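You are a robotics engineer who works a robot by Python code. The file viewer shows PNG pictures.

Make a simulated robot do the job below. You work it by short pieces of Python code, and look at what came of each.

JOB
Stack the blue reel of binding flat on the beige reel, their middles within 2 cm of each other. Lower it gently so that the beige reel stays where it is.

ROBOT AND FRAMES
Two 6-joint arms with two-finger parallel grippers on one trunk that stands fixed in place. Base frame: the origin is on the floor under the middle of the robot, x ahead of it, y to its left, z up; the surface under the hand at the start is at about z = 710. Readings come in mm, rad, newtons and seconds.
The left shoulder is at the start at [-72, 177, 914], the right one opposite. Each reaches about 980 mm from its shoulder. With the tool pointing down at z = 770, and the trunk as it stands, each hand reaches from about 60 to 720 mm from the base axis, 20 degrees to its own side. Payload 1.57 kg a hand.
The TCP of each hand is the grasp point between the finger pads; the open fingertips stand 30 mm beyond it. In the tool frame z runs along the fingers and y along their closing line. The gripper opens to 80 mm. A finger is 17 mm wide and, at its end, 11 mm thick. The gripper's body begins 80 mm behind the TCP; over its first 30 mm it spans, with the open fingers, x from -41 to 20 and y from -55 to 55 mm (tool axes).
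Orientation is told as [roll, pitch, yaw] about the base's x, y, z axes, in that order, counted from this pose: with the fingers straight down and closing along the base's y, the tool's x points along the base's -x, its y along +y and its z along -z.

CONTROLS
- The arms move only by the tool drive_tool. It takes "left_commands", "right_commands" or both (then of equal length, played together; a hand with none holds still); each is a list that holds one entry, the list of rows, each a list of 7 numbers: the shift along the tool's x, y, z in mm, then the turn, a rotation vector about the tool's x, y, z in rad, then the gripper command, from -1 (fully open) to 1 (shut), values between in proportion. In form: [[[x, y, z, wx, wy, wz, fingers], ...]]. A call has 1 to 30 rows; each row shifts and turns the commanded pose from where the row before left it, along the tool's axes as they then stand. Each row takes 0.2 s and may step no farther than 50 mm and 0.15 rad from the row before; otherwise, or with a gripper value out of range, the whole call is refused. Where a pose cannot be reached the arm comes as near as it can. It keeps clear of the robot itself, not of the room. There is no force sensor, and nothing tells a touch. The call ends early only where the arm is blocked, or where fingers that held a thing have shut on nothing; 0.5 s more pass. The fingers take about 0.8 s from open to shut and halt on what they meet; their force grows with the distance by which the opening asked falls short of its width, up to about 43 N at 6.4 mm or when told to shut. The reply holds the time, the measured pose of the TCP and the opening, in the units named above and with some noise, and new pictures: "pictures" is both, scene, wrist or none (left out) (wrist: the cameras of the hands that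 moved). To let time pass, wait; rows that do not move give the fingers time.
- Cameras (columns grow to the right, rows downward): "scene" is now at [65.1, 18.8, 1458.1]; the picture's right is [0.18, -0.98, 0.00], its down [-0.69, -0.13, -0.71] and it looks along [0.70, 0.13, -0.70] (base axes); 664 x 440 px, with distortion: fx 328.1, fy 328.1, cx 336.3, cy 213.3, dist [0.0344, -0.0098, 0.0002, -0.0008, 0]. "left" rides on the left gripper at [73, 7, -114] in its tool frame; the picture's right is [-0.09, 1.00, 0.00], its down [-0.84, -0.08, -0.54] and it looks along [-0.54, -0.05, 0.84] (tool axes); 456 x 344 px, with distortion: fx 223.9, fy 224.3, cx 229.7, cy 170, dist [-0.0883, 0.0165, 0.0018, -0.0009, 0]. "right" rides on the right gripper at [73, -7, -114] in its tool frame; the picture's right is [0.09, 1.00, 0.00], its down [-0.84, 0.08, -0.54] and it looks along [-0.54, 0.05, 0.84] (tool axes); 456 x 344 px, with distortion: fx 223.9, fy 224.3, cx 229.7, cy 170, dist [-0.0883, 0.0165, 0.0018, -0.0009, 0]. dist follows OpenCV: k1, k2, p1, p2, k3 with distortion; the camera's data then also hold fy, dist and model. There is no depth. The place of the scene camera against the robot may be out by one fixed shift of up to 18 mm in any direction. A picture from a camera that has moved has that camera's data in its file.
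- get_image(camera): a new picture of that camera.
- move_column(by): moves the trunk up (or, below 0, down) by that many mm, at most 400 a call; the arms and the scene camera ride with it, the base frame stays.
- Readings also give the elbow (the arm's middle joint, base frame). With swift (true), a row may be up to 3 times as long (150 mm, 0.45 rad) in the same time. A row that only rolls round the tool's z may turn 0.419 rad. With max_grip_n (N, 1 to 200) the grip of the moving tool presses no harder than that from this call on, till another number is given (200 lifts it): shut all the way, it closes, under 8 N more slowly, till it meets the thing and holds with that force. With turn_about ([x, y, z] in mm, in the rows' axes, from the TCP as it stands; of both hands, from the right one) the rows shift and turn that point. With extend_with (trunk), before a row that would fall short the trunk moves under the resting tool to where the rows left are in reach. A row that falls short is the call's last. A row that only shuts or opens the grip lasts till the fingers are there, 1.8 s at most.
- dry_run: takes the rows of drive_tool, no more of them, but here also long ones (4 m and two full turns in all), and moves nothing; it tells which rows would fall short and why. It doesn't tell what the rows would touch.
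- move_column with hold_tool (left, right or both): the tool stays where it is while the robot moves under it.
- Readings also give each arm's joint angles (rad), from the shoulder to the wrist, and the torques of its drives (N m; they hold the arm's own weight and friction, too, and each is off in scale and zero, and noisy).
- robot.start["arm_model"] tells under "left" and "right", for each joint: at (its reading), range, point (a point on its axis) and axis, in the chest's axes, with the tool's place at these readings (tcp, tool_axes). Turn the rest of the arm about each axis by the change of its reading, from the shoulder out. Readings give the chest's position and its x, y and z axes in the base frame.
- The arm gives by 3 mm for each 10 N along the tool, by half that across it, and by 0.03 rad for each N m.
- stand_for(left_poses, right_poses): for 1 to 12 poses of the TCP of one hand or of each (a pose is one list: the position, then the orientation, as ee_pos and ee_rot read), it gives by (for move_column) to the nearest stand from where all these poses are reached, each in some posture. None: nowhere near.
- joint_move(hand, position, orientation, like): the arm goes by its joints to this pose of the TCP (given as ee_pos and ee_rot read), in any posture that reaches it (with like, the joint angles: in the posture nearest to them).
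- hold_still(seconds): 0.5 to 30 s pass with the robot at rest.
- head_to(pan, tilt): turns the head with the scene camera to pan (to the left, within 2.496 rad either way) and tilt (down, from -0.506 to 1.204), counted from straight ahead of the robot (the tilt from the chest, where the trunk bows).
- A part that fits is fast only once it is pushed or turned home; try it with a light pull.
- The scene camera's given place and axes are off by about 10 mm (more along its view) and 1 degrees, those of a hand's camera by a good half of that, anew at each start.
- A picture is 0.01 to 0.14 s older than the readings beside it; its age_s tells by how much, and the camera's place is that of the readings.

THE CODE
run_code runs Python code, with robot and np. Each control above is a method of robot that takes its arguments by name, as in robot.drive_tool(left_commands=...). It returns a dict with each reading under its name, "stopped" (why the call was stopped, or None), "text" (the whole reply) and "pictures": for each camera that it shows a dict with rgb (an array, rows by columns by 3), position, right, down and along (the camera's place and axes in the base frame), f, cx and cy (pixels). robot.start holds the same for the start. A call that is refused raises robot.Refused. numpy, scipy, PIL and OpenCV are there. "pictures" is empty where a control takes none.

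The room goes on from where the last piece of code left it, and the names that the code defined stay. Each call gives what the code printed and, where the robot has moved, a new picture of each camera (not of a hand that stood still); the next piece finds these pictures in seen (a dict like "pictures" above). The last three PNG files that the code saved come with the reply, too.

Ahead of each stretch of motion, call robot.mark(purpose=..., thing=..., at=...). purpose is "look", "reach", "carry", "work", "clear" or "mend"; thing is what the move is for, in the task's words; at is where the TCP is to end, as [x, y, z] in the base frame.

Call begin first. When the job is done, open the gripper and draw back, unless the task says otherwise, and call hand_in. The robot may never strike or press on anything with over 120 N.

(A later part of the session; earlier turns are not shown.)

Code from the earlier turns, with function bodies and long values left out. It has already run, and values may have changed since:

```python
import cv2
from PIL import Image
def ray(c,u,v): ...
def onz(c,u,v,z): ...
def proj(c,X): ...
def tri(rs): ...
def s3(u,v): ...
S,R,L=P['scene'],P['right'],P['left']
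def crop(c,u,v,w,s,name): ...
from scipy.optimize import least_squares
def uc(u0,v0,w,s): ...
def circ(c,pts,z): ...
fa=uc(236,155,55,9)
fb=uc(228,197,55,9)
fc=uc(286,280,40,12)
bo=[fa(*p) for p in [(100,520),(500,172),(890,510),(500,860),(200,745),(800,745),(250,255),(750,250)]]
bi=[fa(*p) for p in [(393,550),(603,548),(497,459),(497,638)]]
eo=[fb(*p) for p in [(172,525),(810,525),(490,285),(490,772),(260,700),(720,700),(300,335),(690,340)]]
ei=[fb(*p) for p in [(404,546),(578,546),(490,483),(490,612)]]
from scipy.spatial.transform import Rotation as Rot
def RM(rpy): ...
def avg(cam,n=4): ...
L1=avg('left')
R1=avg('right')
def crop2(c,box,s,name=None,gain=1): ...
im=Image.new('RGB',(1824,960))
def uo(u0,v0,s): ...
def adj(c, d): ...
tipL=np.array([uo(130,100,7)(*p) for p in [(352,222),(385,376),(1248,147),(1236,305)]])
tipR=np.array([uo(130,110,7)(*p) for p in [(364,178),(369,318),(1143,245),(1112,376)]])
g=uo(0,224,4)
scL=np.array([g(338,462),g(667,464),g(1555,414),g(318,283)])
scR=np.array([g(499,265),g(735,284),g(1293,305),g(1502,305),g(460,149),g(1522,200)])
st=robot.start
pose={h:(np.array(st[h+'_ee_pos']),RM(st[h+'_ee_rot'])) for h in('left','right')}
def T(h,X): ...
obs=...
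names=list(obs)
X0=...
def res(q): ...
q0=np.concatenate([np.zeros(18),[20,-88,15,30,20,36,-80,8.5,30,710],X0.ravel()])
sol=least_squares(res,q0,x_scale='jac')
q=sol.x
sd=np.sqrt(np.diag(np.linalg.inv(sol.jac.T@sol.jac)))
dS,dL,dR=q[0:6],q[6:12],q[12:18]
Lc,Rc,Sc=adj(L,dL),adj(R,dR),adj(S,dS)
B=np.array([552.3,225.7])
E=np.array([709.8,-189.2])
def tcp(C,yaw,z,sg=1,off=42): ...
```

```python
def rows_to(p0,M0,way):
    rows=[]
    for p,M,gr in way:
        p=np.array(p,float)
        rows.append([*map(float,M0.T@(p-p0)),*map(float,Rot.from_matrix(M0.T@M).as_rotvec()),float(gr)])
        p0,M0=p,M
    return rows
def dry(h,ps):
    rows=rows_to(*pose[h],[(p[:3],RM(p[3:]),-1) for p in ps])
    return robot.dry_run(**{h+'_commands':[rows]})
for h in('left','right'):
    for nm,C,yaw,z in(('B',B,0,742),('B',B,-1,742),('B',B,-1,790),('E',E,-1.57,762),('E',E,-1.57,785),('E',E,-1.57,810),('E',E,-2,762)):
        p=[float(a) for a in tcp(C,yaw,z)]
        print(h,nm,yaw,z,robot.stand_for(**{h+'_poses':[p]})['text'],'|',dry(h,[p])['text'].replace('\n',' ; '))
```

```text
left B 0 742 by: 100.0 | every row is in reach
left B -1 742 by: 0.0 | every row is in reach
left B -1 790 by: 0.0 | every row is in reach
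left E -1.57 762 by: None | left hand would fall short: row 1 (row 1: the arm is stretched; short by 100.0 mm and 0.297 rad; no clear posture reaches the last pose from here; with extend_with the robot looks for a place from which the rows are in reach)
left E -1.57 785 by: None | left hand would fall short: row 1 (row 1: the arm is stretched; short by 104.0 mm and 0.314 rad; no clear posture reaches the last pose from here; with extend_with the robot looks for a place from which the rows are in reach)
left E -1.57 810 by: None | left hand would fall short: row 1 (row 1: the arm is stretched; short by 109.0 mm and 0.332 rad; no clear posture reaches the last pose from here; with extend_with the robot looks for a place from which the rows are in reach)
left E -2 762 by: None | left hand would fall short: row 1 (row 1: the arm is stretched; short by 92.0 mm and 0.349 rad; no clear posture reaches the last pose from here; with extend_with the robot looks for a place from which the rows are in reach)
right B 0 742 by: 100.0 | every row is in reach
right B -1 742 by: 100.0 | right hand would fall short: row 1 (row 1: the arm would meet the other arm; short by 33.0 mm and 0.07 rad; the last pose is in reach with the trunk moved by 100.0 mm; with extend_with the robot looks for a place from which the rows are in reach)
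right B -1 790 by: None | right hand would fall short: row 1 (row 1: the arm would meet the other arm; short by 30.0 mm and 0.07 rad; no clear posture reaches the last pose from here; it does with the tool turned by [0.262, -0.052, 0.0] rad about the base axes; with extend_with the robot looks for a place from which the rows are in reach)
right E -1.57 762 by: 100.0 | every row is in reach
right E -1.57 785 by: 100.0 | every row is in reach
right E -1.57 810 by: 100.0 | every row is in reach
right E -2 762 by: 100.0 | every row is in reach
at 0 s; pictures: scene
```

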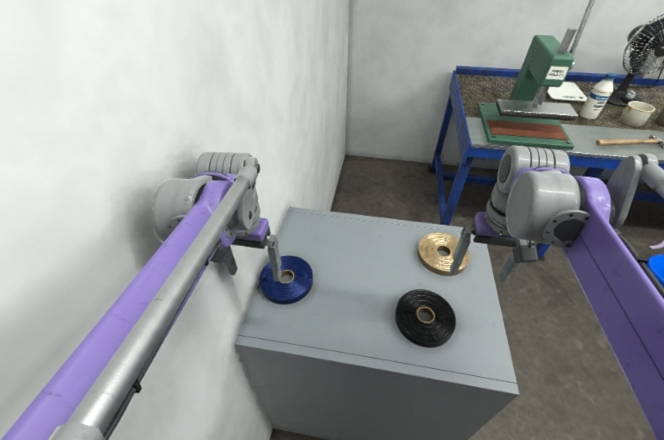

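```python
for yaw in(0,-.3,-.6,-.9,-1.2):
    for z in (762,795):
        print('E',yaw,z,dry('right',[tcp(E,yaw,z)])['text'][:110])
for yaw in(.3,0,-.3,-.6):
    for z in (742,790,840):
        print('B',yaw,z,dry('right',[tcp(B,yaw,z)])['text'][:120])
for dy in(10,20,30,40):
    print('B+',dy,dry('right',[tcp(B+[0,dy],0,800),tcp(B+[0,dy],0,742)])['text'][:130])
```

```text
E 0 762 right hand would fall short: row 1 (row 1: the arm is stretched; short by 45.0 mm and 0.0 rad; the last pose i
E 0 795 right hand would fall short: row 1 (row 1: the arm is stretched; short by 51.0 mm and 0.0 rad; the last pose i
E -0.3 762 right hand would fall short: row 1 (row 1: the arm is stretched; short by 27.0 mm and 0.035 rad; the last pose
E -0.3 795 right hand would fall short: row 1 (row 1: the arm is stretched; short by 33.0 mm and 0.035 rad; the last pose
E -0.6 762 right hand would fall short: row 1 (row 1: the arm is stretched; short by 10.0 mm and 0.017 rad; the last pose
E -0.6 795 right hand would fall short: row 1 (row 1: the arm is stretched; short by 16.0 mm and 0.035 rad; the last pose
E -0.9 762 every row is in reach
E -0.9 795 right hand would fall short: row 1 (row 1: the arm is stretched; short by 4.0 mm and 0.017 rad; the last pose 
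E -1.2 762 every row is in reach
E -1.2 795 every row is in reach
B 0.3 742 every row is in reach
B 0.3 790 every row is in reach
B 0.3 840 every row is in reach
B 0 742 every row is in reach
B 0 790 every row is in reach
B 0 840 every row is in reach
B -0.3 742 every row is in reach
B -0.3 790 every row is in reach
B -0.3 840 every row is in reach
B -0.6 742 right hand would fall short: row 1 (row 1: the arm would meet the other arm; short by 12.0 mm and 0.017 rad; the last po
B -0.6 790 right hand would fall short: row 1 (row 1: the arm would meet the other arm; short by 12.0 mm and 0.017 rad; the last po
B -0.6 840 every row is in reach
B+ 10 right hand would fall short: row 2 (row 2: the arm would meet the other arm; short by 6.0 mm and 0.0 rad; another posture of the a
B+ 20 right hand would fall short: row 1, 2 (row 1: the arm would meet the other arm; short by 10.0 mm and 0.0 rad; the last pose is in 
B+ 30 right hand would fall short: row 1, 2 (row 1: the arm would meet the other arm; short by 21.0 mm and 0.0 rad; the last pose is in 
B+ 40 right hand would fall short: row 1, 2 (row 1: the arm would meet the other arm; short by 35.0 mm and 0.0 rad; the last pose is in
at 0 s; pictures: scene
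```

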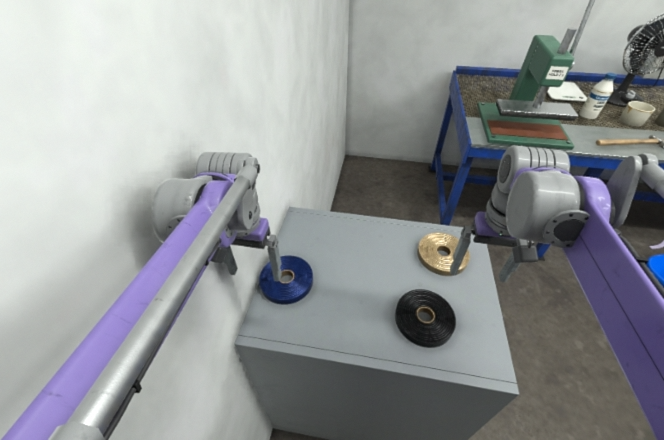

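```python
def prof(n,a=3):
    v=np.array([min(1,(i+.7)/a,(n-i-.3)/a) for i in range(n)]);return np.cumsum(v)/v.sum()
def bez(ctrl,n,a=3):
    from math import comb
    ctrl=np.array(ctrl,float);k=len(ctrl)-1;t=np.linspace(0,1,400)
    C=sum(comb(k,i)*((1-t)**(k-i)*t**i)[:,None]*ctrl[i] for i in range(k+1))
    s=np.r_[0,np.cumsum(np.linalg.norm(np.diff(C[:,:3],axis=0),axis=1))];s/=s[-1]
    return np.stack([np.interp(prof(n,a),s,C[:,j]) for j in range(C.shape[1])],1)
def W(path): return [(p[:3],RM([0,0,p[3]]),float(np.clip(p[4],-1,1))) for p in path]
cmd={h:pose[h] for h in pose}
def go(pictures='both',test=False,kw={},**paths):
    a={h+'_commands':[rows_to(*cmd[h],W(p))] for h,p in paths.items()}
    if test: return robot.dry_run(**a)['text']
    r=robot.drive_tool(**a,**({'pictures':pictures} if pictures else {}),**kw)
    for h,p in paths.items(): cmd[h]=W(p)[-1][:2]
    print(r['text']);return r
pr=pose['right'][0];pl=pose['left'][0]
H=[552.3,183.7,795]
pR=bez([[*pr,0,-1],[530,-20,925,0,-.9],[552.3,175,870,0,-.75],[*H,0,-.75]],13)
pL=bez([[*pl,0,-1],[320,222,945,0,-1]],7);pL=np.vstack([pL,[pL[-1]]*6])
t=go(test=True,right=pR,left=pL);print(t)
if t.startswith('every'):
    robot.mark(purpose='reach',thing='blue reel of binding',at=H)
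    r1=go(right=pR,left=pL)
```

```text
every row is in reach
t: 3.0
left_ee_pos: [317.6, 223.1, 944.9]
left_ee_rot: [0.0, 0.0, 0.001]
left_opening: 79.7
left_joint angles: [0.133, -0.22, 0.0, 1.625, 0.024, 1.388, -0.134]
left_joint torques: [-0.54, -8.19, -1.03, -11.44, 0.17, 0.01, -0.19]
left_elbow: [-87.8, 165.3, 1257.2]
right_ee_pos: [551.8, 185.9, 792.8]
right_ee_rot: [-0.003, -0.001, -0.001]
right_opening: 71.2
right_joint angles: [-0.546, 0.96, 0.0, 1.529, -0.099, 1.417, 0.557]
right_joint torques: [-2.69, -30.14, 0.12, -14.97, 0.14, -0.1, -0.1]
right_elbow: [200.2, -29.8, 1064.9]
left joints allow a turn about the tool's z of: [2.793, -3.142]
right joints allow a turn about the tool's z of: [2.443, -3.491]
trunk travel left (down, up): [-197.0, 131.0]
chest position: [-101.6, 0.1, 920.3]
chest axes: [[0.9832, 0.0, -0.1824], [0.0, 1.0, 0.0], [0.1824, 0.0, 0.9832]]
head pan, tilt: [0.18, 0.777]
at 3 s; pictures: scene, right, left
```

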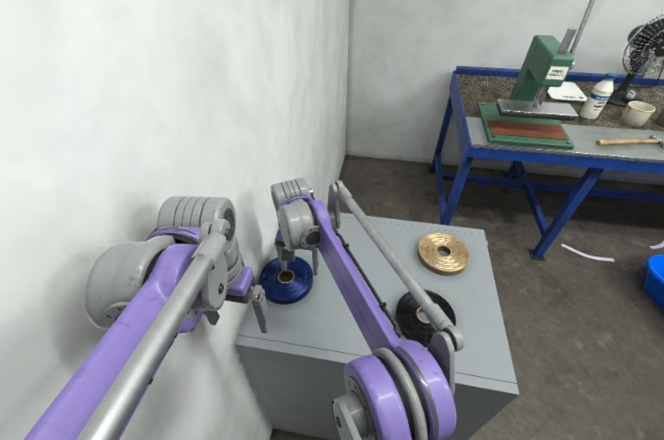

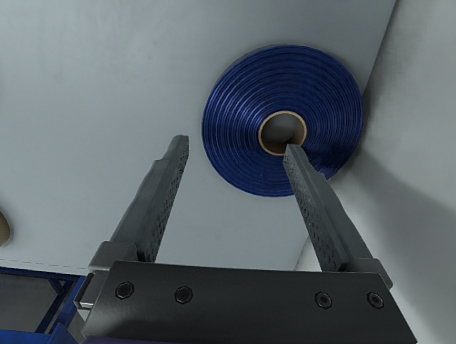

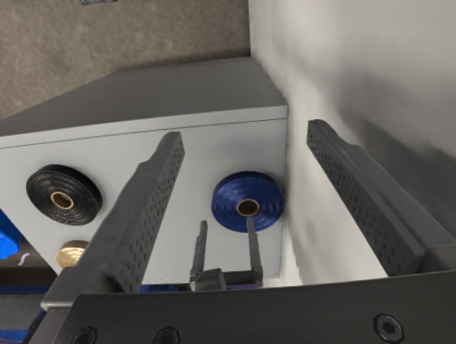

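```python
R2=avg('right');L2=avg('left');S2=avg('scene')
crop2(R2,(190,35,375,205),6,'a.png',1.5);crop2(L2,(10,140,310,290),6,'b.png',1.3);crop2(S2,(240,220,490,320),7,'c.png',1.1)
```

```text
right [array([479.7, 180.6, 906.1]), array([479.7, 180.6, 906.1]), array([479.7, 180.6, 906.1]), array([479.7, 180.6, 906.1])]
left [array([ 245.8,  228. , 1060.1]), array([ 245.8,  228. , 1060.1]), array([ 245.8,  228. , 1060.1]), array([ 245.8,  228. , 1060.1])]
scene [array([  65.1,   18.8, 1458.1]), array([  65.1,   18.8, 1458.1]), array([  65.1,   18.8, 1458.1]), array([  65.1,   18.8, 1458.1])]
at 3 s; pictures: a.png, b.png, c.png
```

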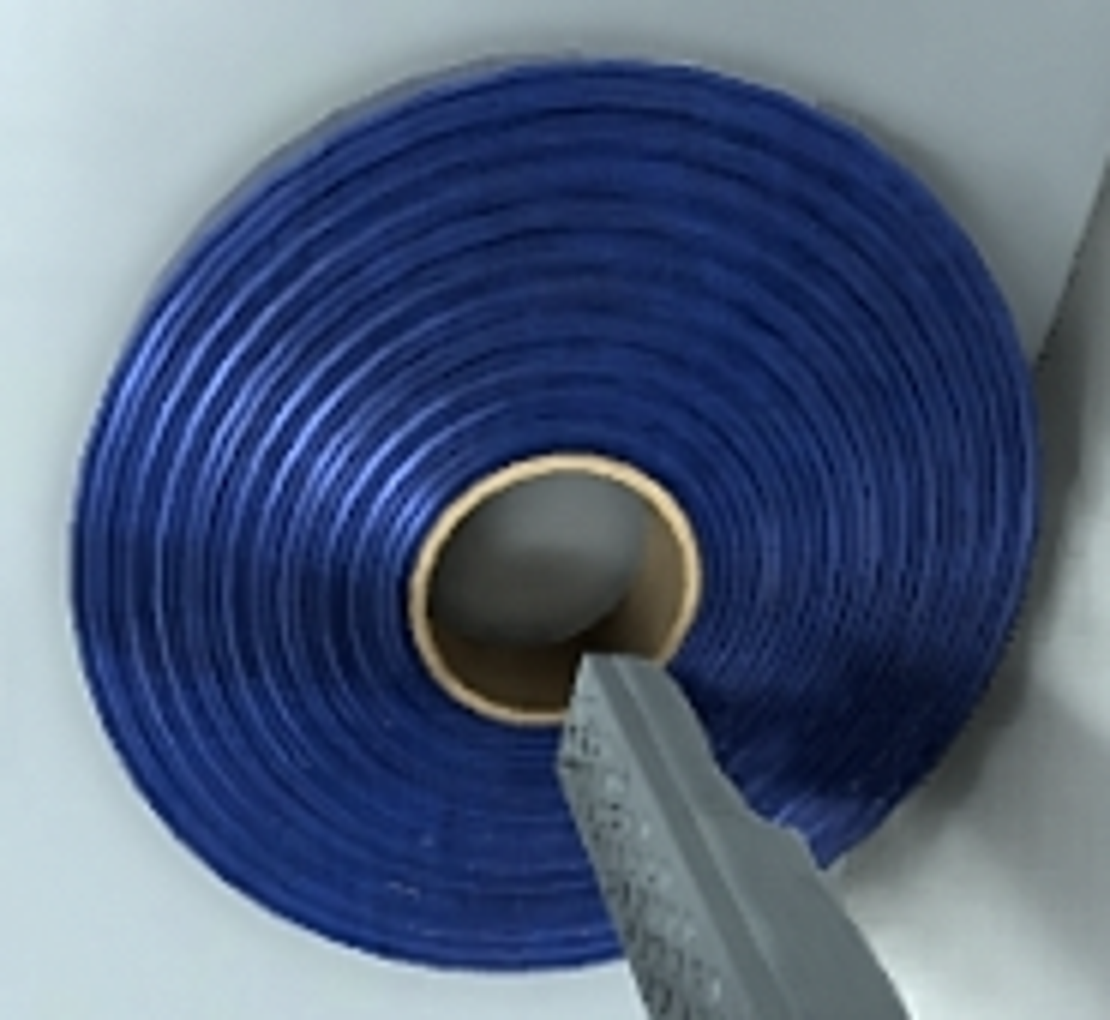

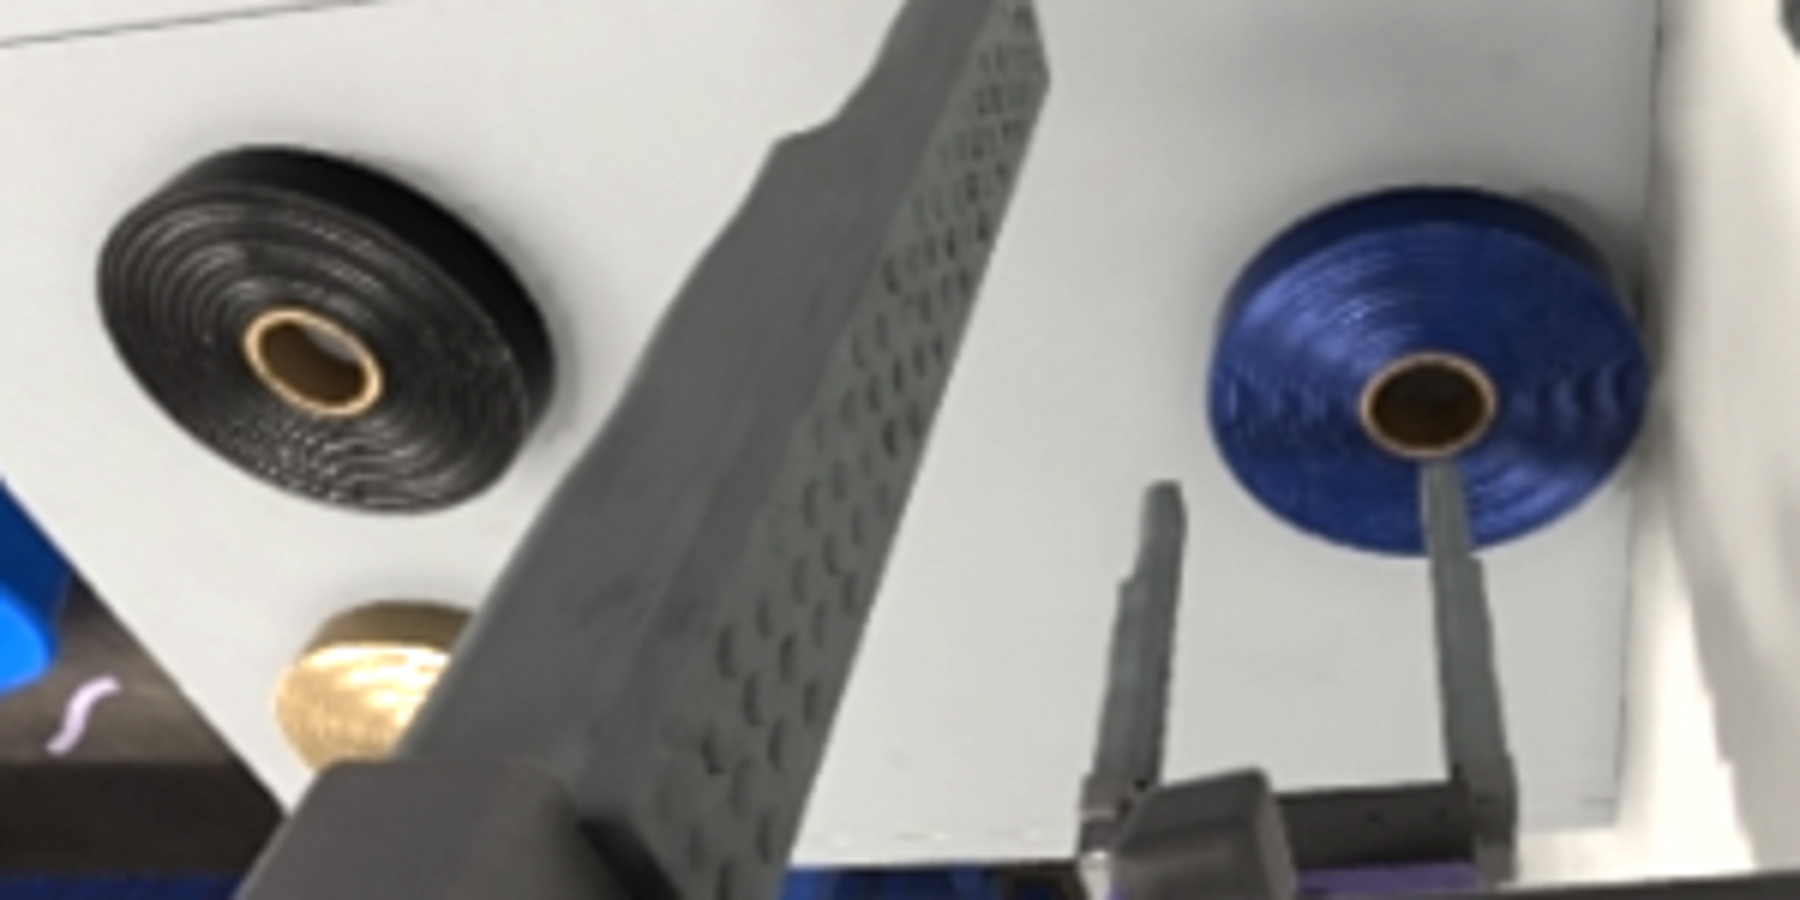

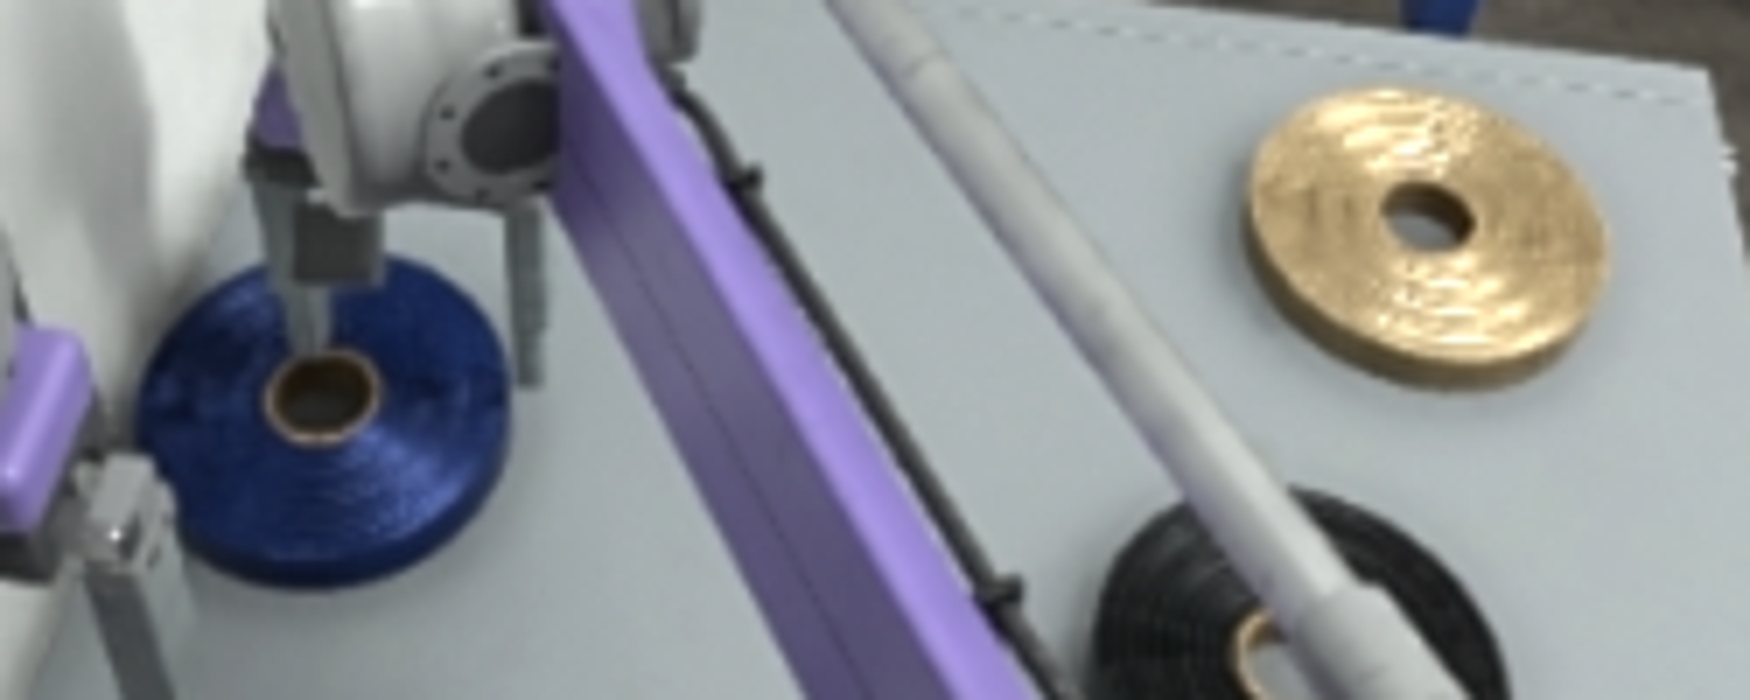

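```python
ga=uo(190,35,6);gb=uo(10,140,6);gc=uo(240,220,7)
R2c,L2c=adj(R2,dR),adj(L2,dL)
ro=[ga(*p) for p in[(73,570),(600,62),(1040,460),(510,972),(200,830),(930,190),(950,740),(150,330)]]
ri=[ga(*p) for p in[(427,600),(568,472),(686,578),(535,709),(470,506),(655,505),(460,680)]]
for z in(724,728,732): print(z,circ(R2c,ro,z),circ(R2c,ri,z),circ(Lc,bo,z)[0])
c0=circ(R2c,ri,728)[0];pc=proj(R2c,np.array([c0[0],c0[1],728]))[0]
print(tri([ray(R2c,*pc),ray(L2c,*gb(1428,406)),ray(Lc,*fa(498,550)),ray(Sc,*gc(323,397))]))
print(tri([ray(Rc,*s3(827,298)),ray(L2c,*gb(314,362)),ray(Lc,*s3(56,462))]))
print('beige',onz(Sc,*gc(1428,217),728))
for z in(705,708,711): print(z,onz(R2c,*ga(520,645),z),onz(R2c,*ga(645,530),z))
```

```text
724 (array([551.62, 227.58,  70.69]), np.float64(2.000689132323174)) (array([552.17, 226.73,  19.15]), np.float64(0.338808543684479)) [555.34 225.72  70.78]
728 (array([549.99, 226.44,  69.15]), np.float64(1.9571067071943844)) (array([550.53, 225.61,  18.73]), np.float64(0.33142803790538977)) [552.96 225.82  69.86]
732 (array([548.36, 225.29,  67.61]), np.float64(1.913524282331636)) (array([548.88, 224.48,  18.31]), np.float64(0.32404753193184277)) [550.58 225.91  68.95]
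(array([548.98, 224.9 , 732.87]), [np.float64(0.7095749052368894), np.float64(0.782868776458133), np.float64(0.9881011085102676), np.float64(0.5707386675535123)])
(array([ 502.05, -133.15,  728.65]), [np.float64(1.0876832861226475), np.float64(1.4632160714232154), np.float64(0.4875629187261785)])
beige [ 709.71 -189.89  728.  ]
705 [569.31 228.   705.  ] [547.41 244.12 705.  ]
708 [567.94 227.22 708.  ] [546.37 243.09 708.  ]
711 [566.57 226.43 711.  ] [545.32 242.07 711.  ]
at 3 s; pictures: none, as the robot has not moved
```

```python
G=[550,181.3,746.3]
robot.mark(purpose='reach',thing='blue reel of binding',at=[549.5,182.5,744.5])
r2=go(right=bez([[*H,0,-.75],[550,181.3,775,0,-.75],[*G,0,-.75]],5,2))
c=r2['pictures']['right'];crop2(c,(140,60,400,280),5,'a.png',1.5)
```

```text
t: 4.4
left_ee_pos: [317.6, 223.1, 944.9]
left_ee_rot: [0.0, 0.0, 0.001]
left_opening: 79.7
left_joint angles: [0.133, -0.22, 0.0, 1.625, 0.024, 1.388, -0.134]
left_joint torques: [-0.46, -8.66, -0.75, -11.26, 0.1, 0.0, -0.21]
left_elbow: [-87.8, 165.3, 1257.2]
right_ee_pos: [550.5, 182.5, 743.7]
right_ee_rot: [-0.003, -0.001, -0.001]
right_opening: 71.2
right_joint angles: [-0.538, 0.99, 0.0, 1.653, -0.098, 1.415, 0.546]
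right_joint torques: [-2.35, -29.19, 0.38, -14.27, 0.03, 0.01, -0.19]
right_elbow: [204.0, -26.7, 1053.1]
right joints allow a turn about the tool's z of: [2.443, -3.491]
trunk travel left (down, up): [-197.0, 131.0]
chest position: [-101.6, 0.1, 920.3]
chest axes: [[0.9832, 0.0, -0.1824], [0.0, 1.0, 0.0], [0.1824, 0.0, 0.9832]]
head pan, tilt: [0.18, 0.777]
at 4 s; pictures: scene, right, a.png
```

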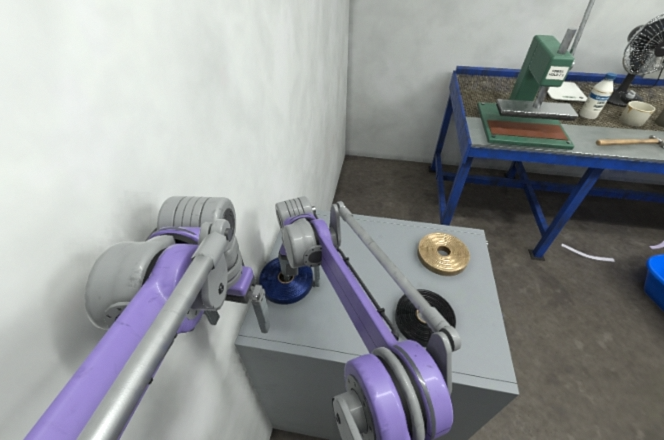

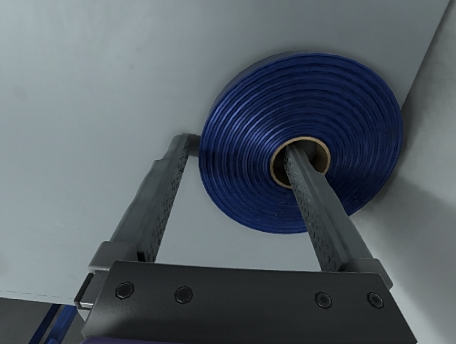

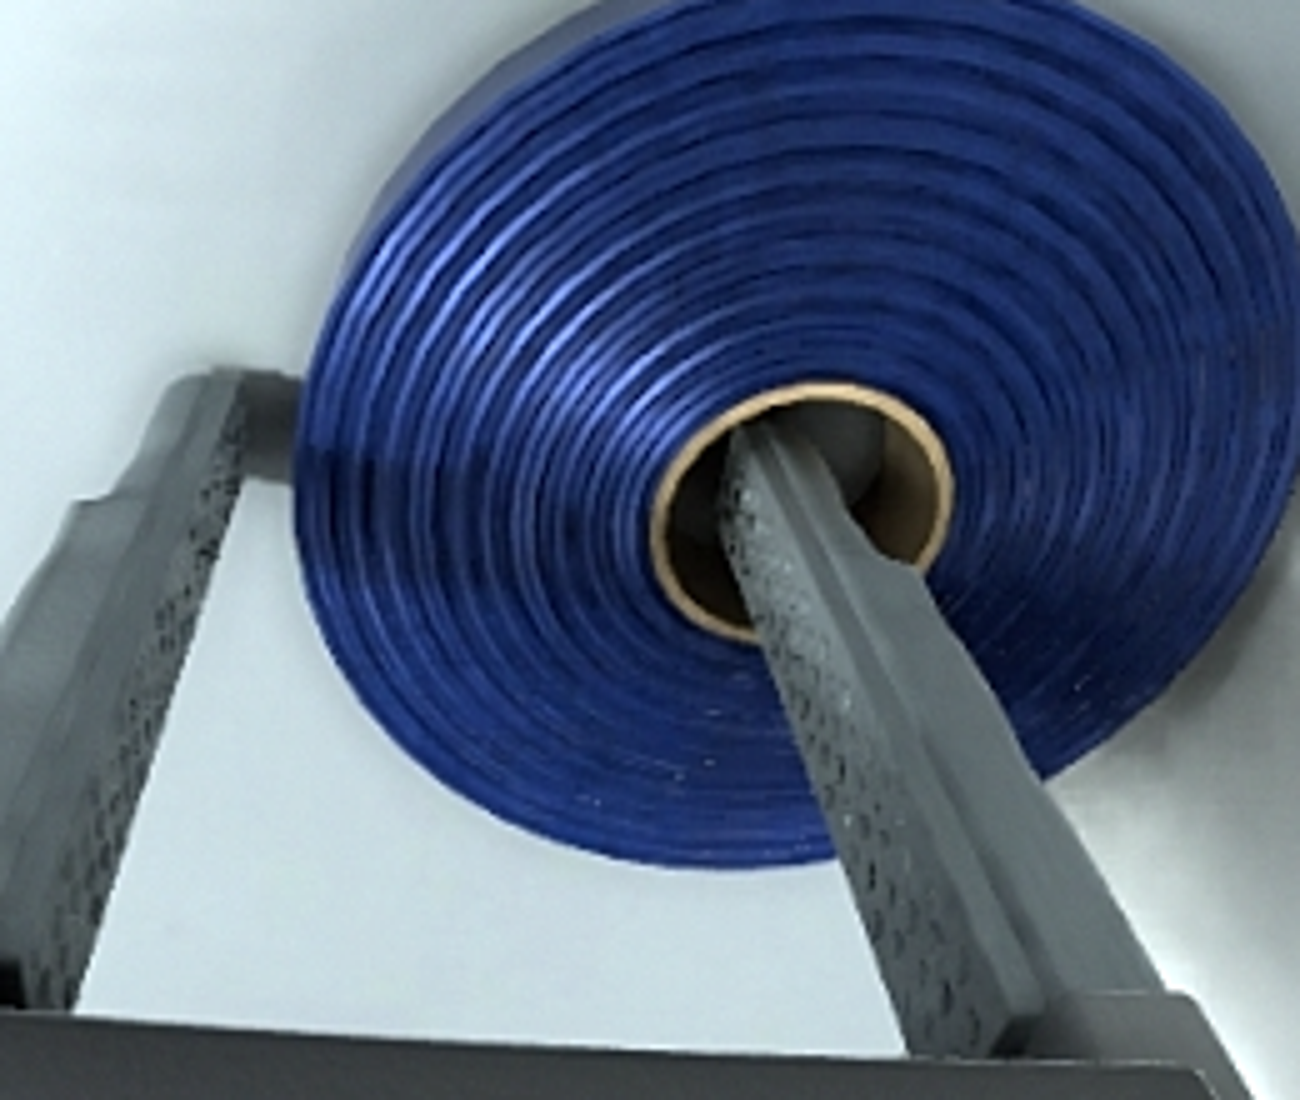

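```python
r3=go(right=np.array([[*G,0,1]]),kw={'max_grip_n':35})
if 45<r3['right_opening']<58:
    U=[554,165,795]
    robot.mark(purpose='carry',thing='blue reel of binding',at=U)
    r4=go(right=bez([[*G,0,1],[550,179,780,0,1],[*U,0,1]],4,2))
    im=Image.new('RGB',(1560,660));im.paste(crop2(r3['pictures']['right'],(160,30,420,250),3,None,1.5),(0,0));im.paste(crop2(r4['pictures']['right'],(160,30,420,250),3,None,1.5),(780,0));im.save('a.png')
    L4=avg('left',2);crop2(L4,(160,160,310,290),7,'b.png',1.4)
```

```text
t: 5.6
left_ee_pos: [317.7, 223.1, 944.9]
left_ee_rot: [0.0, 0.0, 0.001]
left_opening: 79.7
left_joint angles: [0.133, -0.22, 0.0, 1.625, 0.024, 1.388, -0.134]
left_joint torques: [-0.15, -8.38, -1.13, -11.42, 0.12, 0.02, -0.11]
left_elbow: [-87.8, 165.3, 1257.2]
right_ee_pos: [550.7, 182.4, 743.4]
right_ee_rot: [-0.001, -0.001, -0.003]
right_opening: 53.3
right_joint angles: [-0.536, 0.99, 0.0, 1.653, -0.096, 1.415, 0.546]
right_joint torques: [-2.41, -30.16, 0.39, -14.65, -0.12, 0.04, -0.03]
right_elbow: [202.4, -27.2, 1053.3]
right joints allow a turn about the tool's z of: [2.443, -3.491]
trunk travel left (down, up): [-197.0, 131.0]
chest position: [-101.6, 0.1, 920.3]
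chest axes: [[0.9832, 0.0, -0.1825], [0.0, 1.0, 0.0], [0.1825, 0.0, 0.9832]]
head pan, tilt: [0.18, 0.777]
t: 6.9
left_ee_pos: [317.7, 223.1, 944.9]
left_ee_rot: [0.0, 0.001, 0.001]
left_opening: 79.7
left_joint angles: [0.133, -0.22, 0.0, 1.625, 0.024, 1.388, -0.134]
left_joint torques: [-0.37, -8.83, -1.17, -11.62, 0.14, -0.09, -0.14]
left_elbow: [-87.8, 165.3, 1257.2]
right_ee_pos: [555.3, 165.9, 792.0]
right_ee_rot: [-0.003, -0.001, -0.001]
right_opening: 53.3
right_joint angles: [-0.518, 0.922, 0.0, 1.559, -0.096, 1.414, 0.529]
right_joint torques: [-2.78, -30.18, 0.28, -16.2, 0.02, -0.03, -0.03]
right_elbow: [197.5, -41.2, 1074.9]
right joints allow a turn about the tool's z of: [2.443, -3.491]
trunk travel left (down, up): [-197.0, 131.0]
chest position: [-101.5, 0.1, 920.3]
chest axes: [[0.9832, 0.0, -0.1826], [0.0, 1.0, 0.0], [0.1826, 0.0, 0.9832]]
head pan, tilt: [0.18, 0.777]
left [array([ 246. ,  228.1, 1060.1]), array([ 246. ,  228.1, 1060.1])]
at 7 s; pictures: scene, right, a.png, b.png
```

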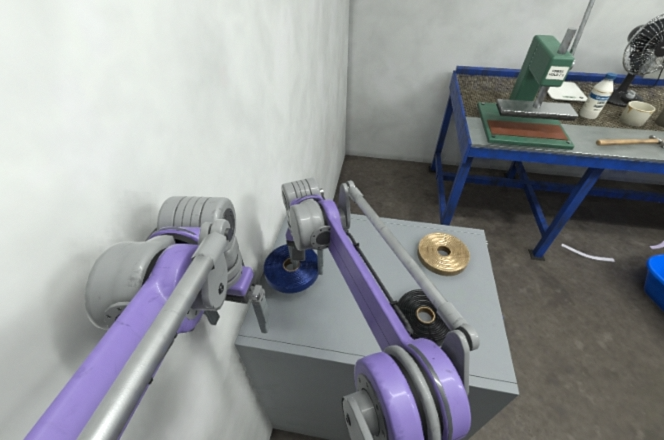

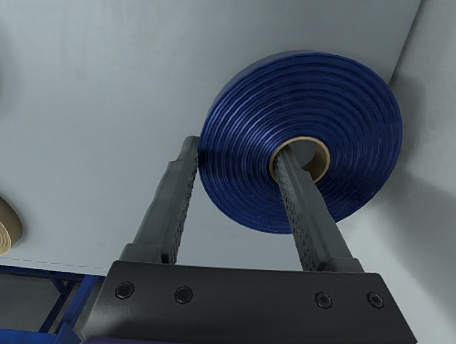

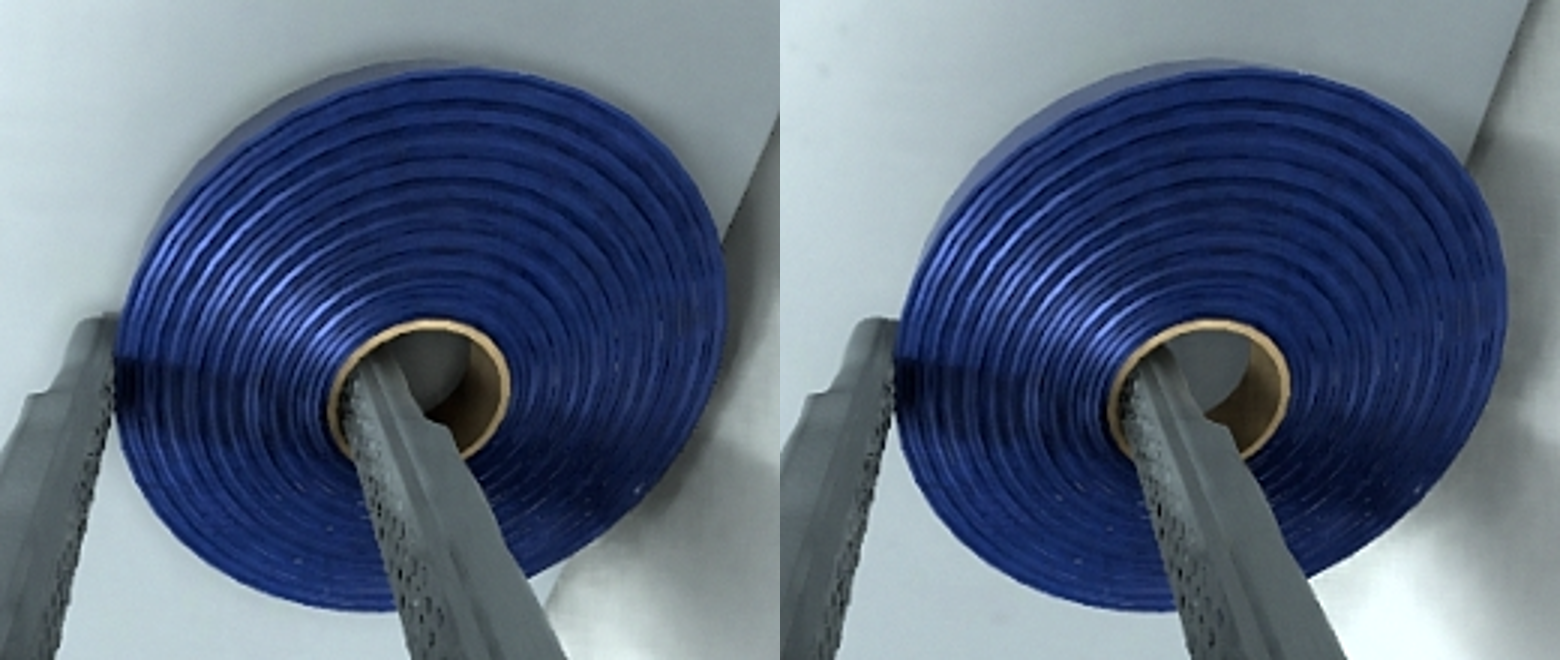

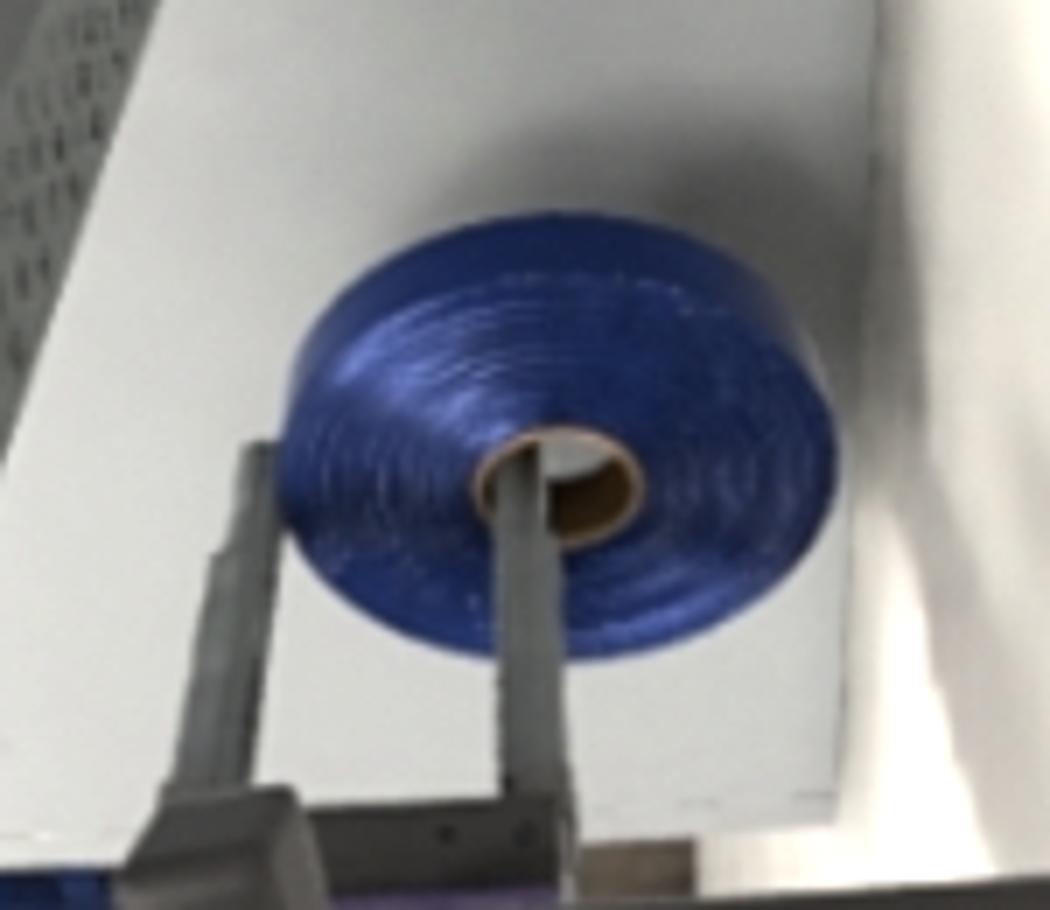

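```python
yw=-1.25;E=np.array([709,-189.3])
V=[float(a) for a in tcp(E,yw,787,off=43)[:3]]
pC=bez([[*U,0,1],[585,50,812,yw*.3,1],[645,-110,808,yw*.75,1],[*V,yw,1]],14,3)
t=go(test=True,right=pC);print(t)
if t.startswith('every'):
    robot.mark(purpose='carry',thing='blue reel of binding',at=V)
    r5=go(right=pC)
    R5=avg('right',3);L5=avg('left',3);S5=avg('scene',3)
    crop2(R5,(160,20,420,250),5,'a.png',1.3);crop2(L5,(30,210,130,310),9,'b.png',1.3);crop2(S5,(400,205,500,295),10,'c.png',1.1)
```

```text
every row is in reach
t: 10.1
left_ee_pos: [317.6, 223.0, 944.9]
left_ee_rot: [0.0, 0.0, 0.001]
left_opening: 79.7
left_joint angles: [0.133, -0.22, 0.0, 1.625, 0.024, 1.388, -0.134]
left_joint torques: [-1.09, -8.11, -1.15, -11.2, 0.08, -0.07, -0.24]
left_elbow: [-87.8, 165.3, 1257.2]
right_ee_pos: [670.0, -203.0, 786.5]
right_ee_rot: [0.005, -0.007, -1.249]
right_opening: 53.3
right_joint angles: [0.035, 1.068, 0.0, 1.381, 0.002, 1.381, 1.216]
right_joint torques: [-0.43, -31.7, 0.64, -15.06, -0.02, -0.19, -0.19]
right_elbow: [254.5, -188.4, 1020.2]
right joints allow a turn about the tool's z of: [1.745, -4.189]
trunk travel left (down, up): [-197.0, 131.0]
chest position: [-101.6, -0.0, 920.3]
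chest axes: [[0.9832, 0.0, -0.1824], [0.0, 1.0, 0.0001], [0.1824, -0.0001, 0.9832]]
head pan, tilt: [0.18, 0.777]
right [array([ 638.6, -134.6,  900.1]), array([ 638.6, -134.6,  900.1]), array([ 638.6, -134.6,  900.1])]
left [array([ 245.9,  227.9, 1060.1]), array([ 245.9,  227.9, 1060.1]), array([ 245.9,  227.9, 1060.1])]
scene [array([  65.1,   18.7, 1458.1]), array([  65.1,   18.7, 1458.1]), array([  65.1,   18.7, 1458.1])]
at 10 s; pictures: scene, right, a.png, b.png, c.png
```

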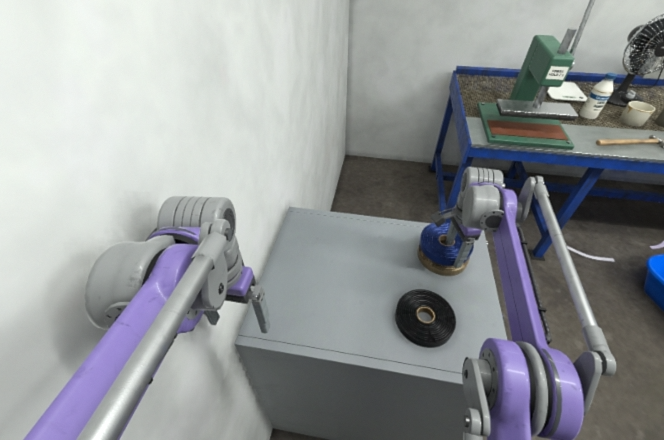

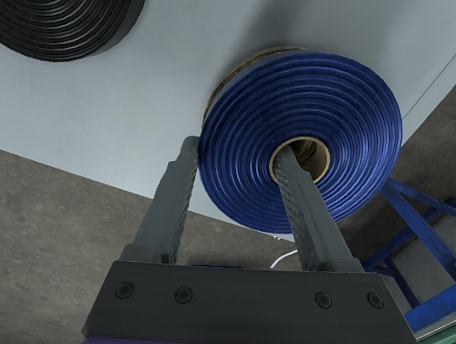

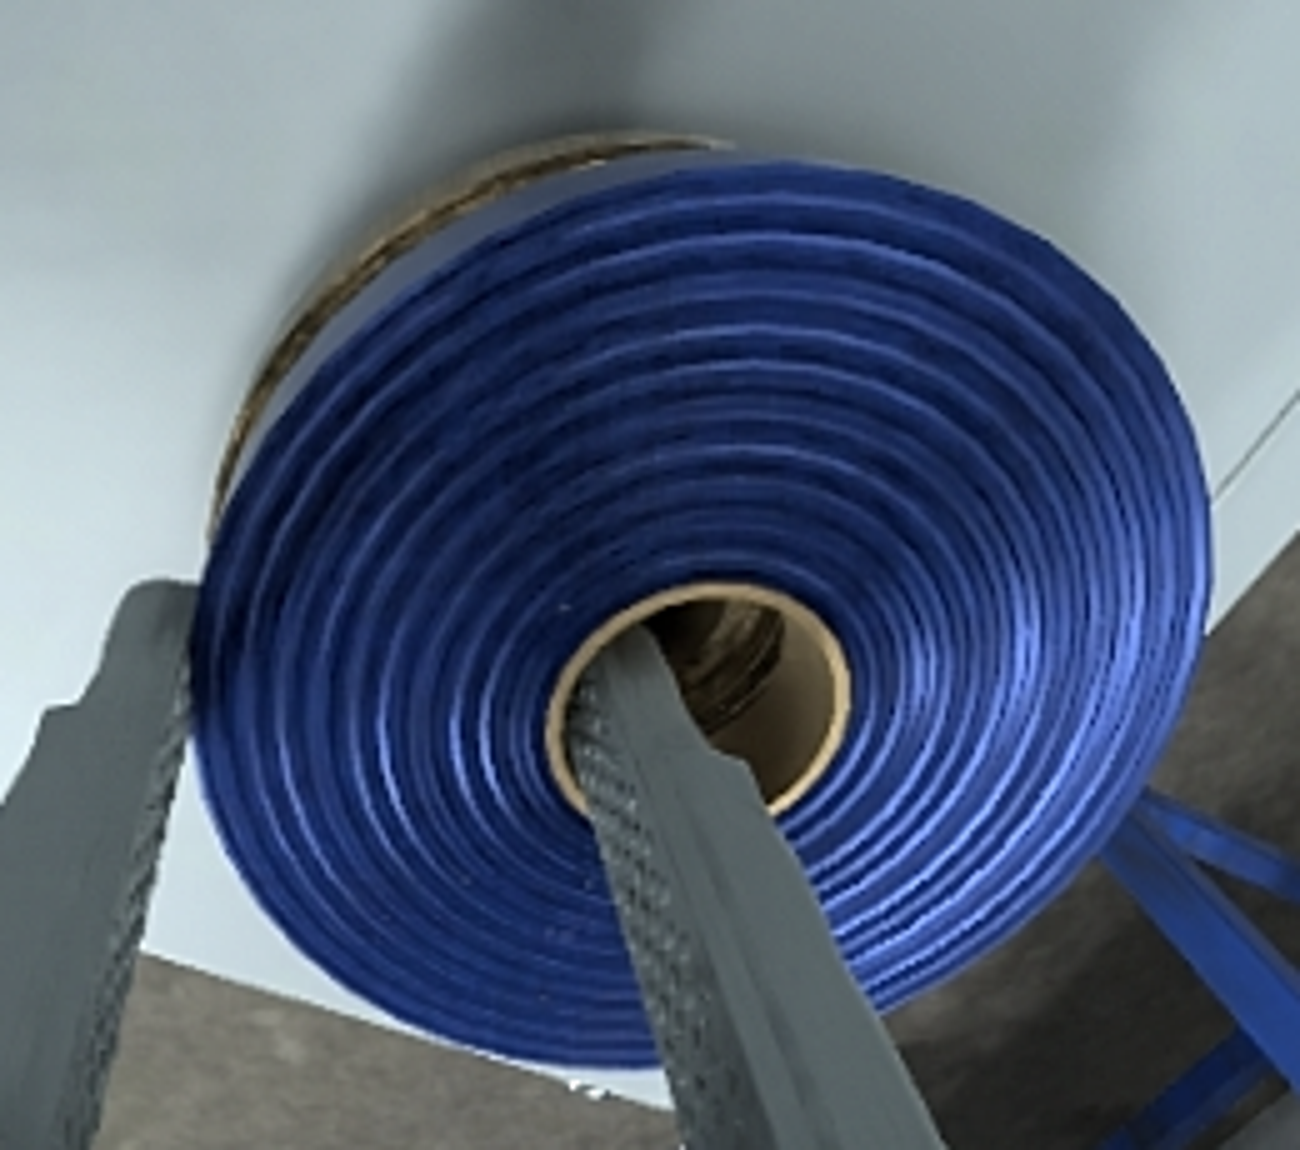

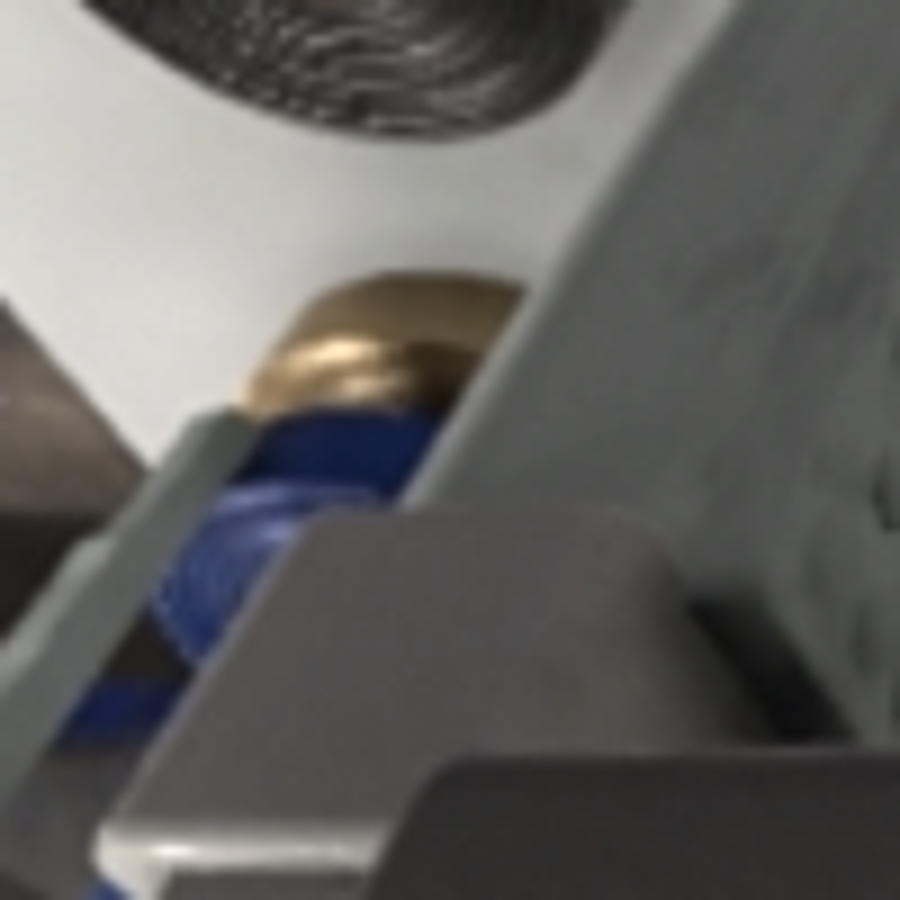

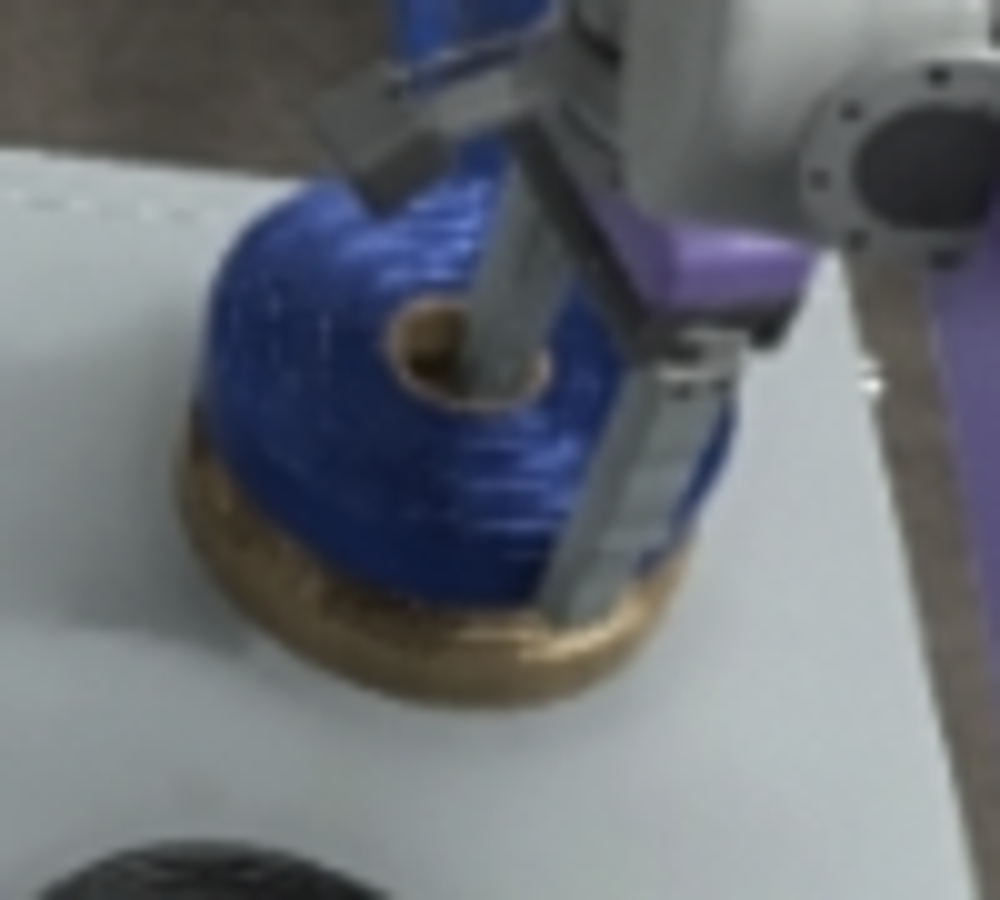

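```python
def overlay(c,box,s,circs,name,gain=1.3):
    im=np.array(crop2(c,box,s,None,gain));a=np.linspace(0,2*np.pi,60)
    for (x,y,z,r),col in circs:
        for u,v in proj(c,np.stack([x+r*np.cos(a),y+r*np.sin(a),z+0*a],1)):
            cv2.circle(im,(int((u-box[0]+.5)*s),int((v-box[1]+.5)*s)),2,col,-1)
    Image.fromarray(im).save(name)
R5c=adj(R5,dR);g5=uo(160,20,5)
cb=circ(R5c,[g5(*p) for p in[(563,735),(722,598),(836,688),(620,632),(800,622),(790,790)]],773)[0];print(cb)
print('scene',onz(Sc,*uo(400,205,10)(470,353),773),onz(Sc,*gc(1428,217),730))
cs=[((*E,730,69.5),(255,0,0)),((*E,730,18.6),(255,0,0)),((*E,710,69.5),(255,255,0)),((*cb[:2],773,69.5),(0,255,0))]
overlay(R5c,(160,20,420,250),5,cs,'a.png');overlay(adj(S5,dS),(400,205,500,295),10,cs,'b.png',1.1)
```

```text
[ 707.54 -187.4    18.7 ]
scene [ 710.2  -187.68  773.  ] [ 707.96 -189.32  730.  ]
at 10 s; pictures: a.png, b.png
```

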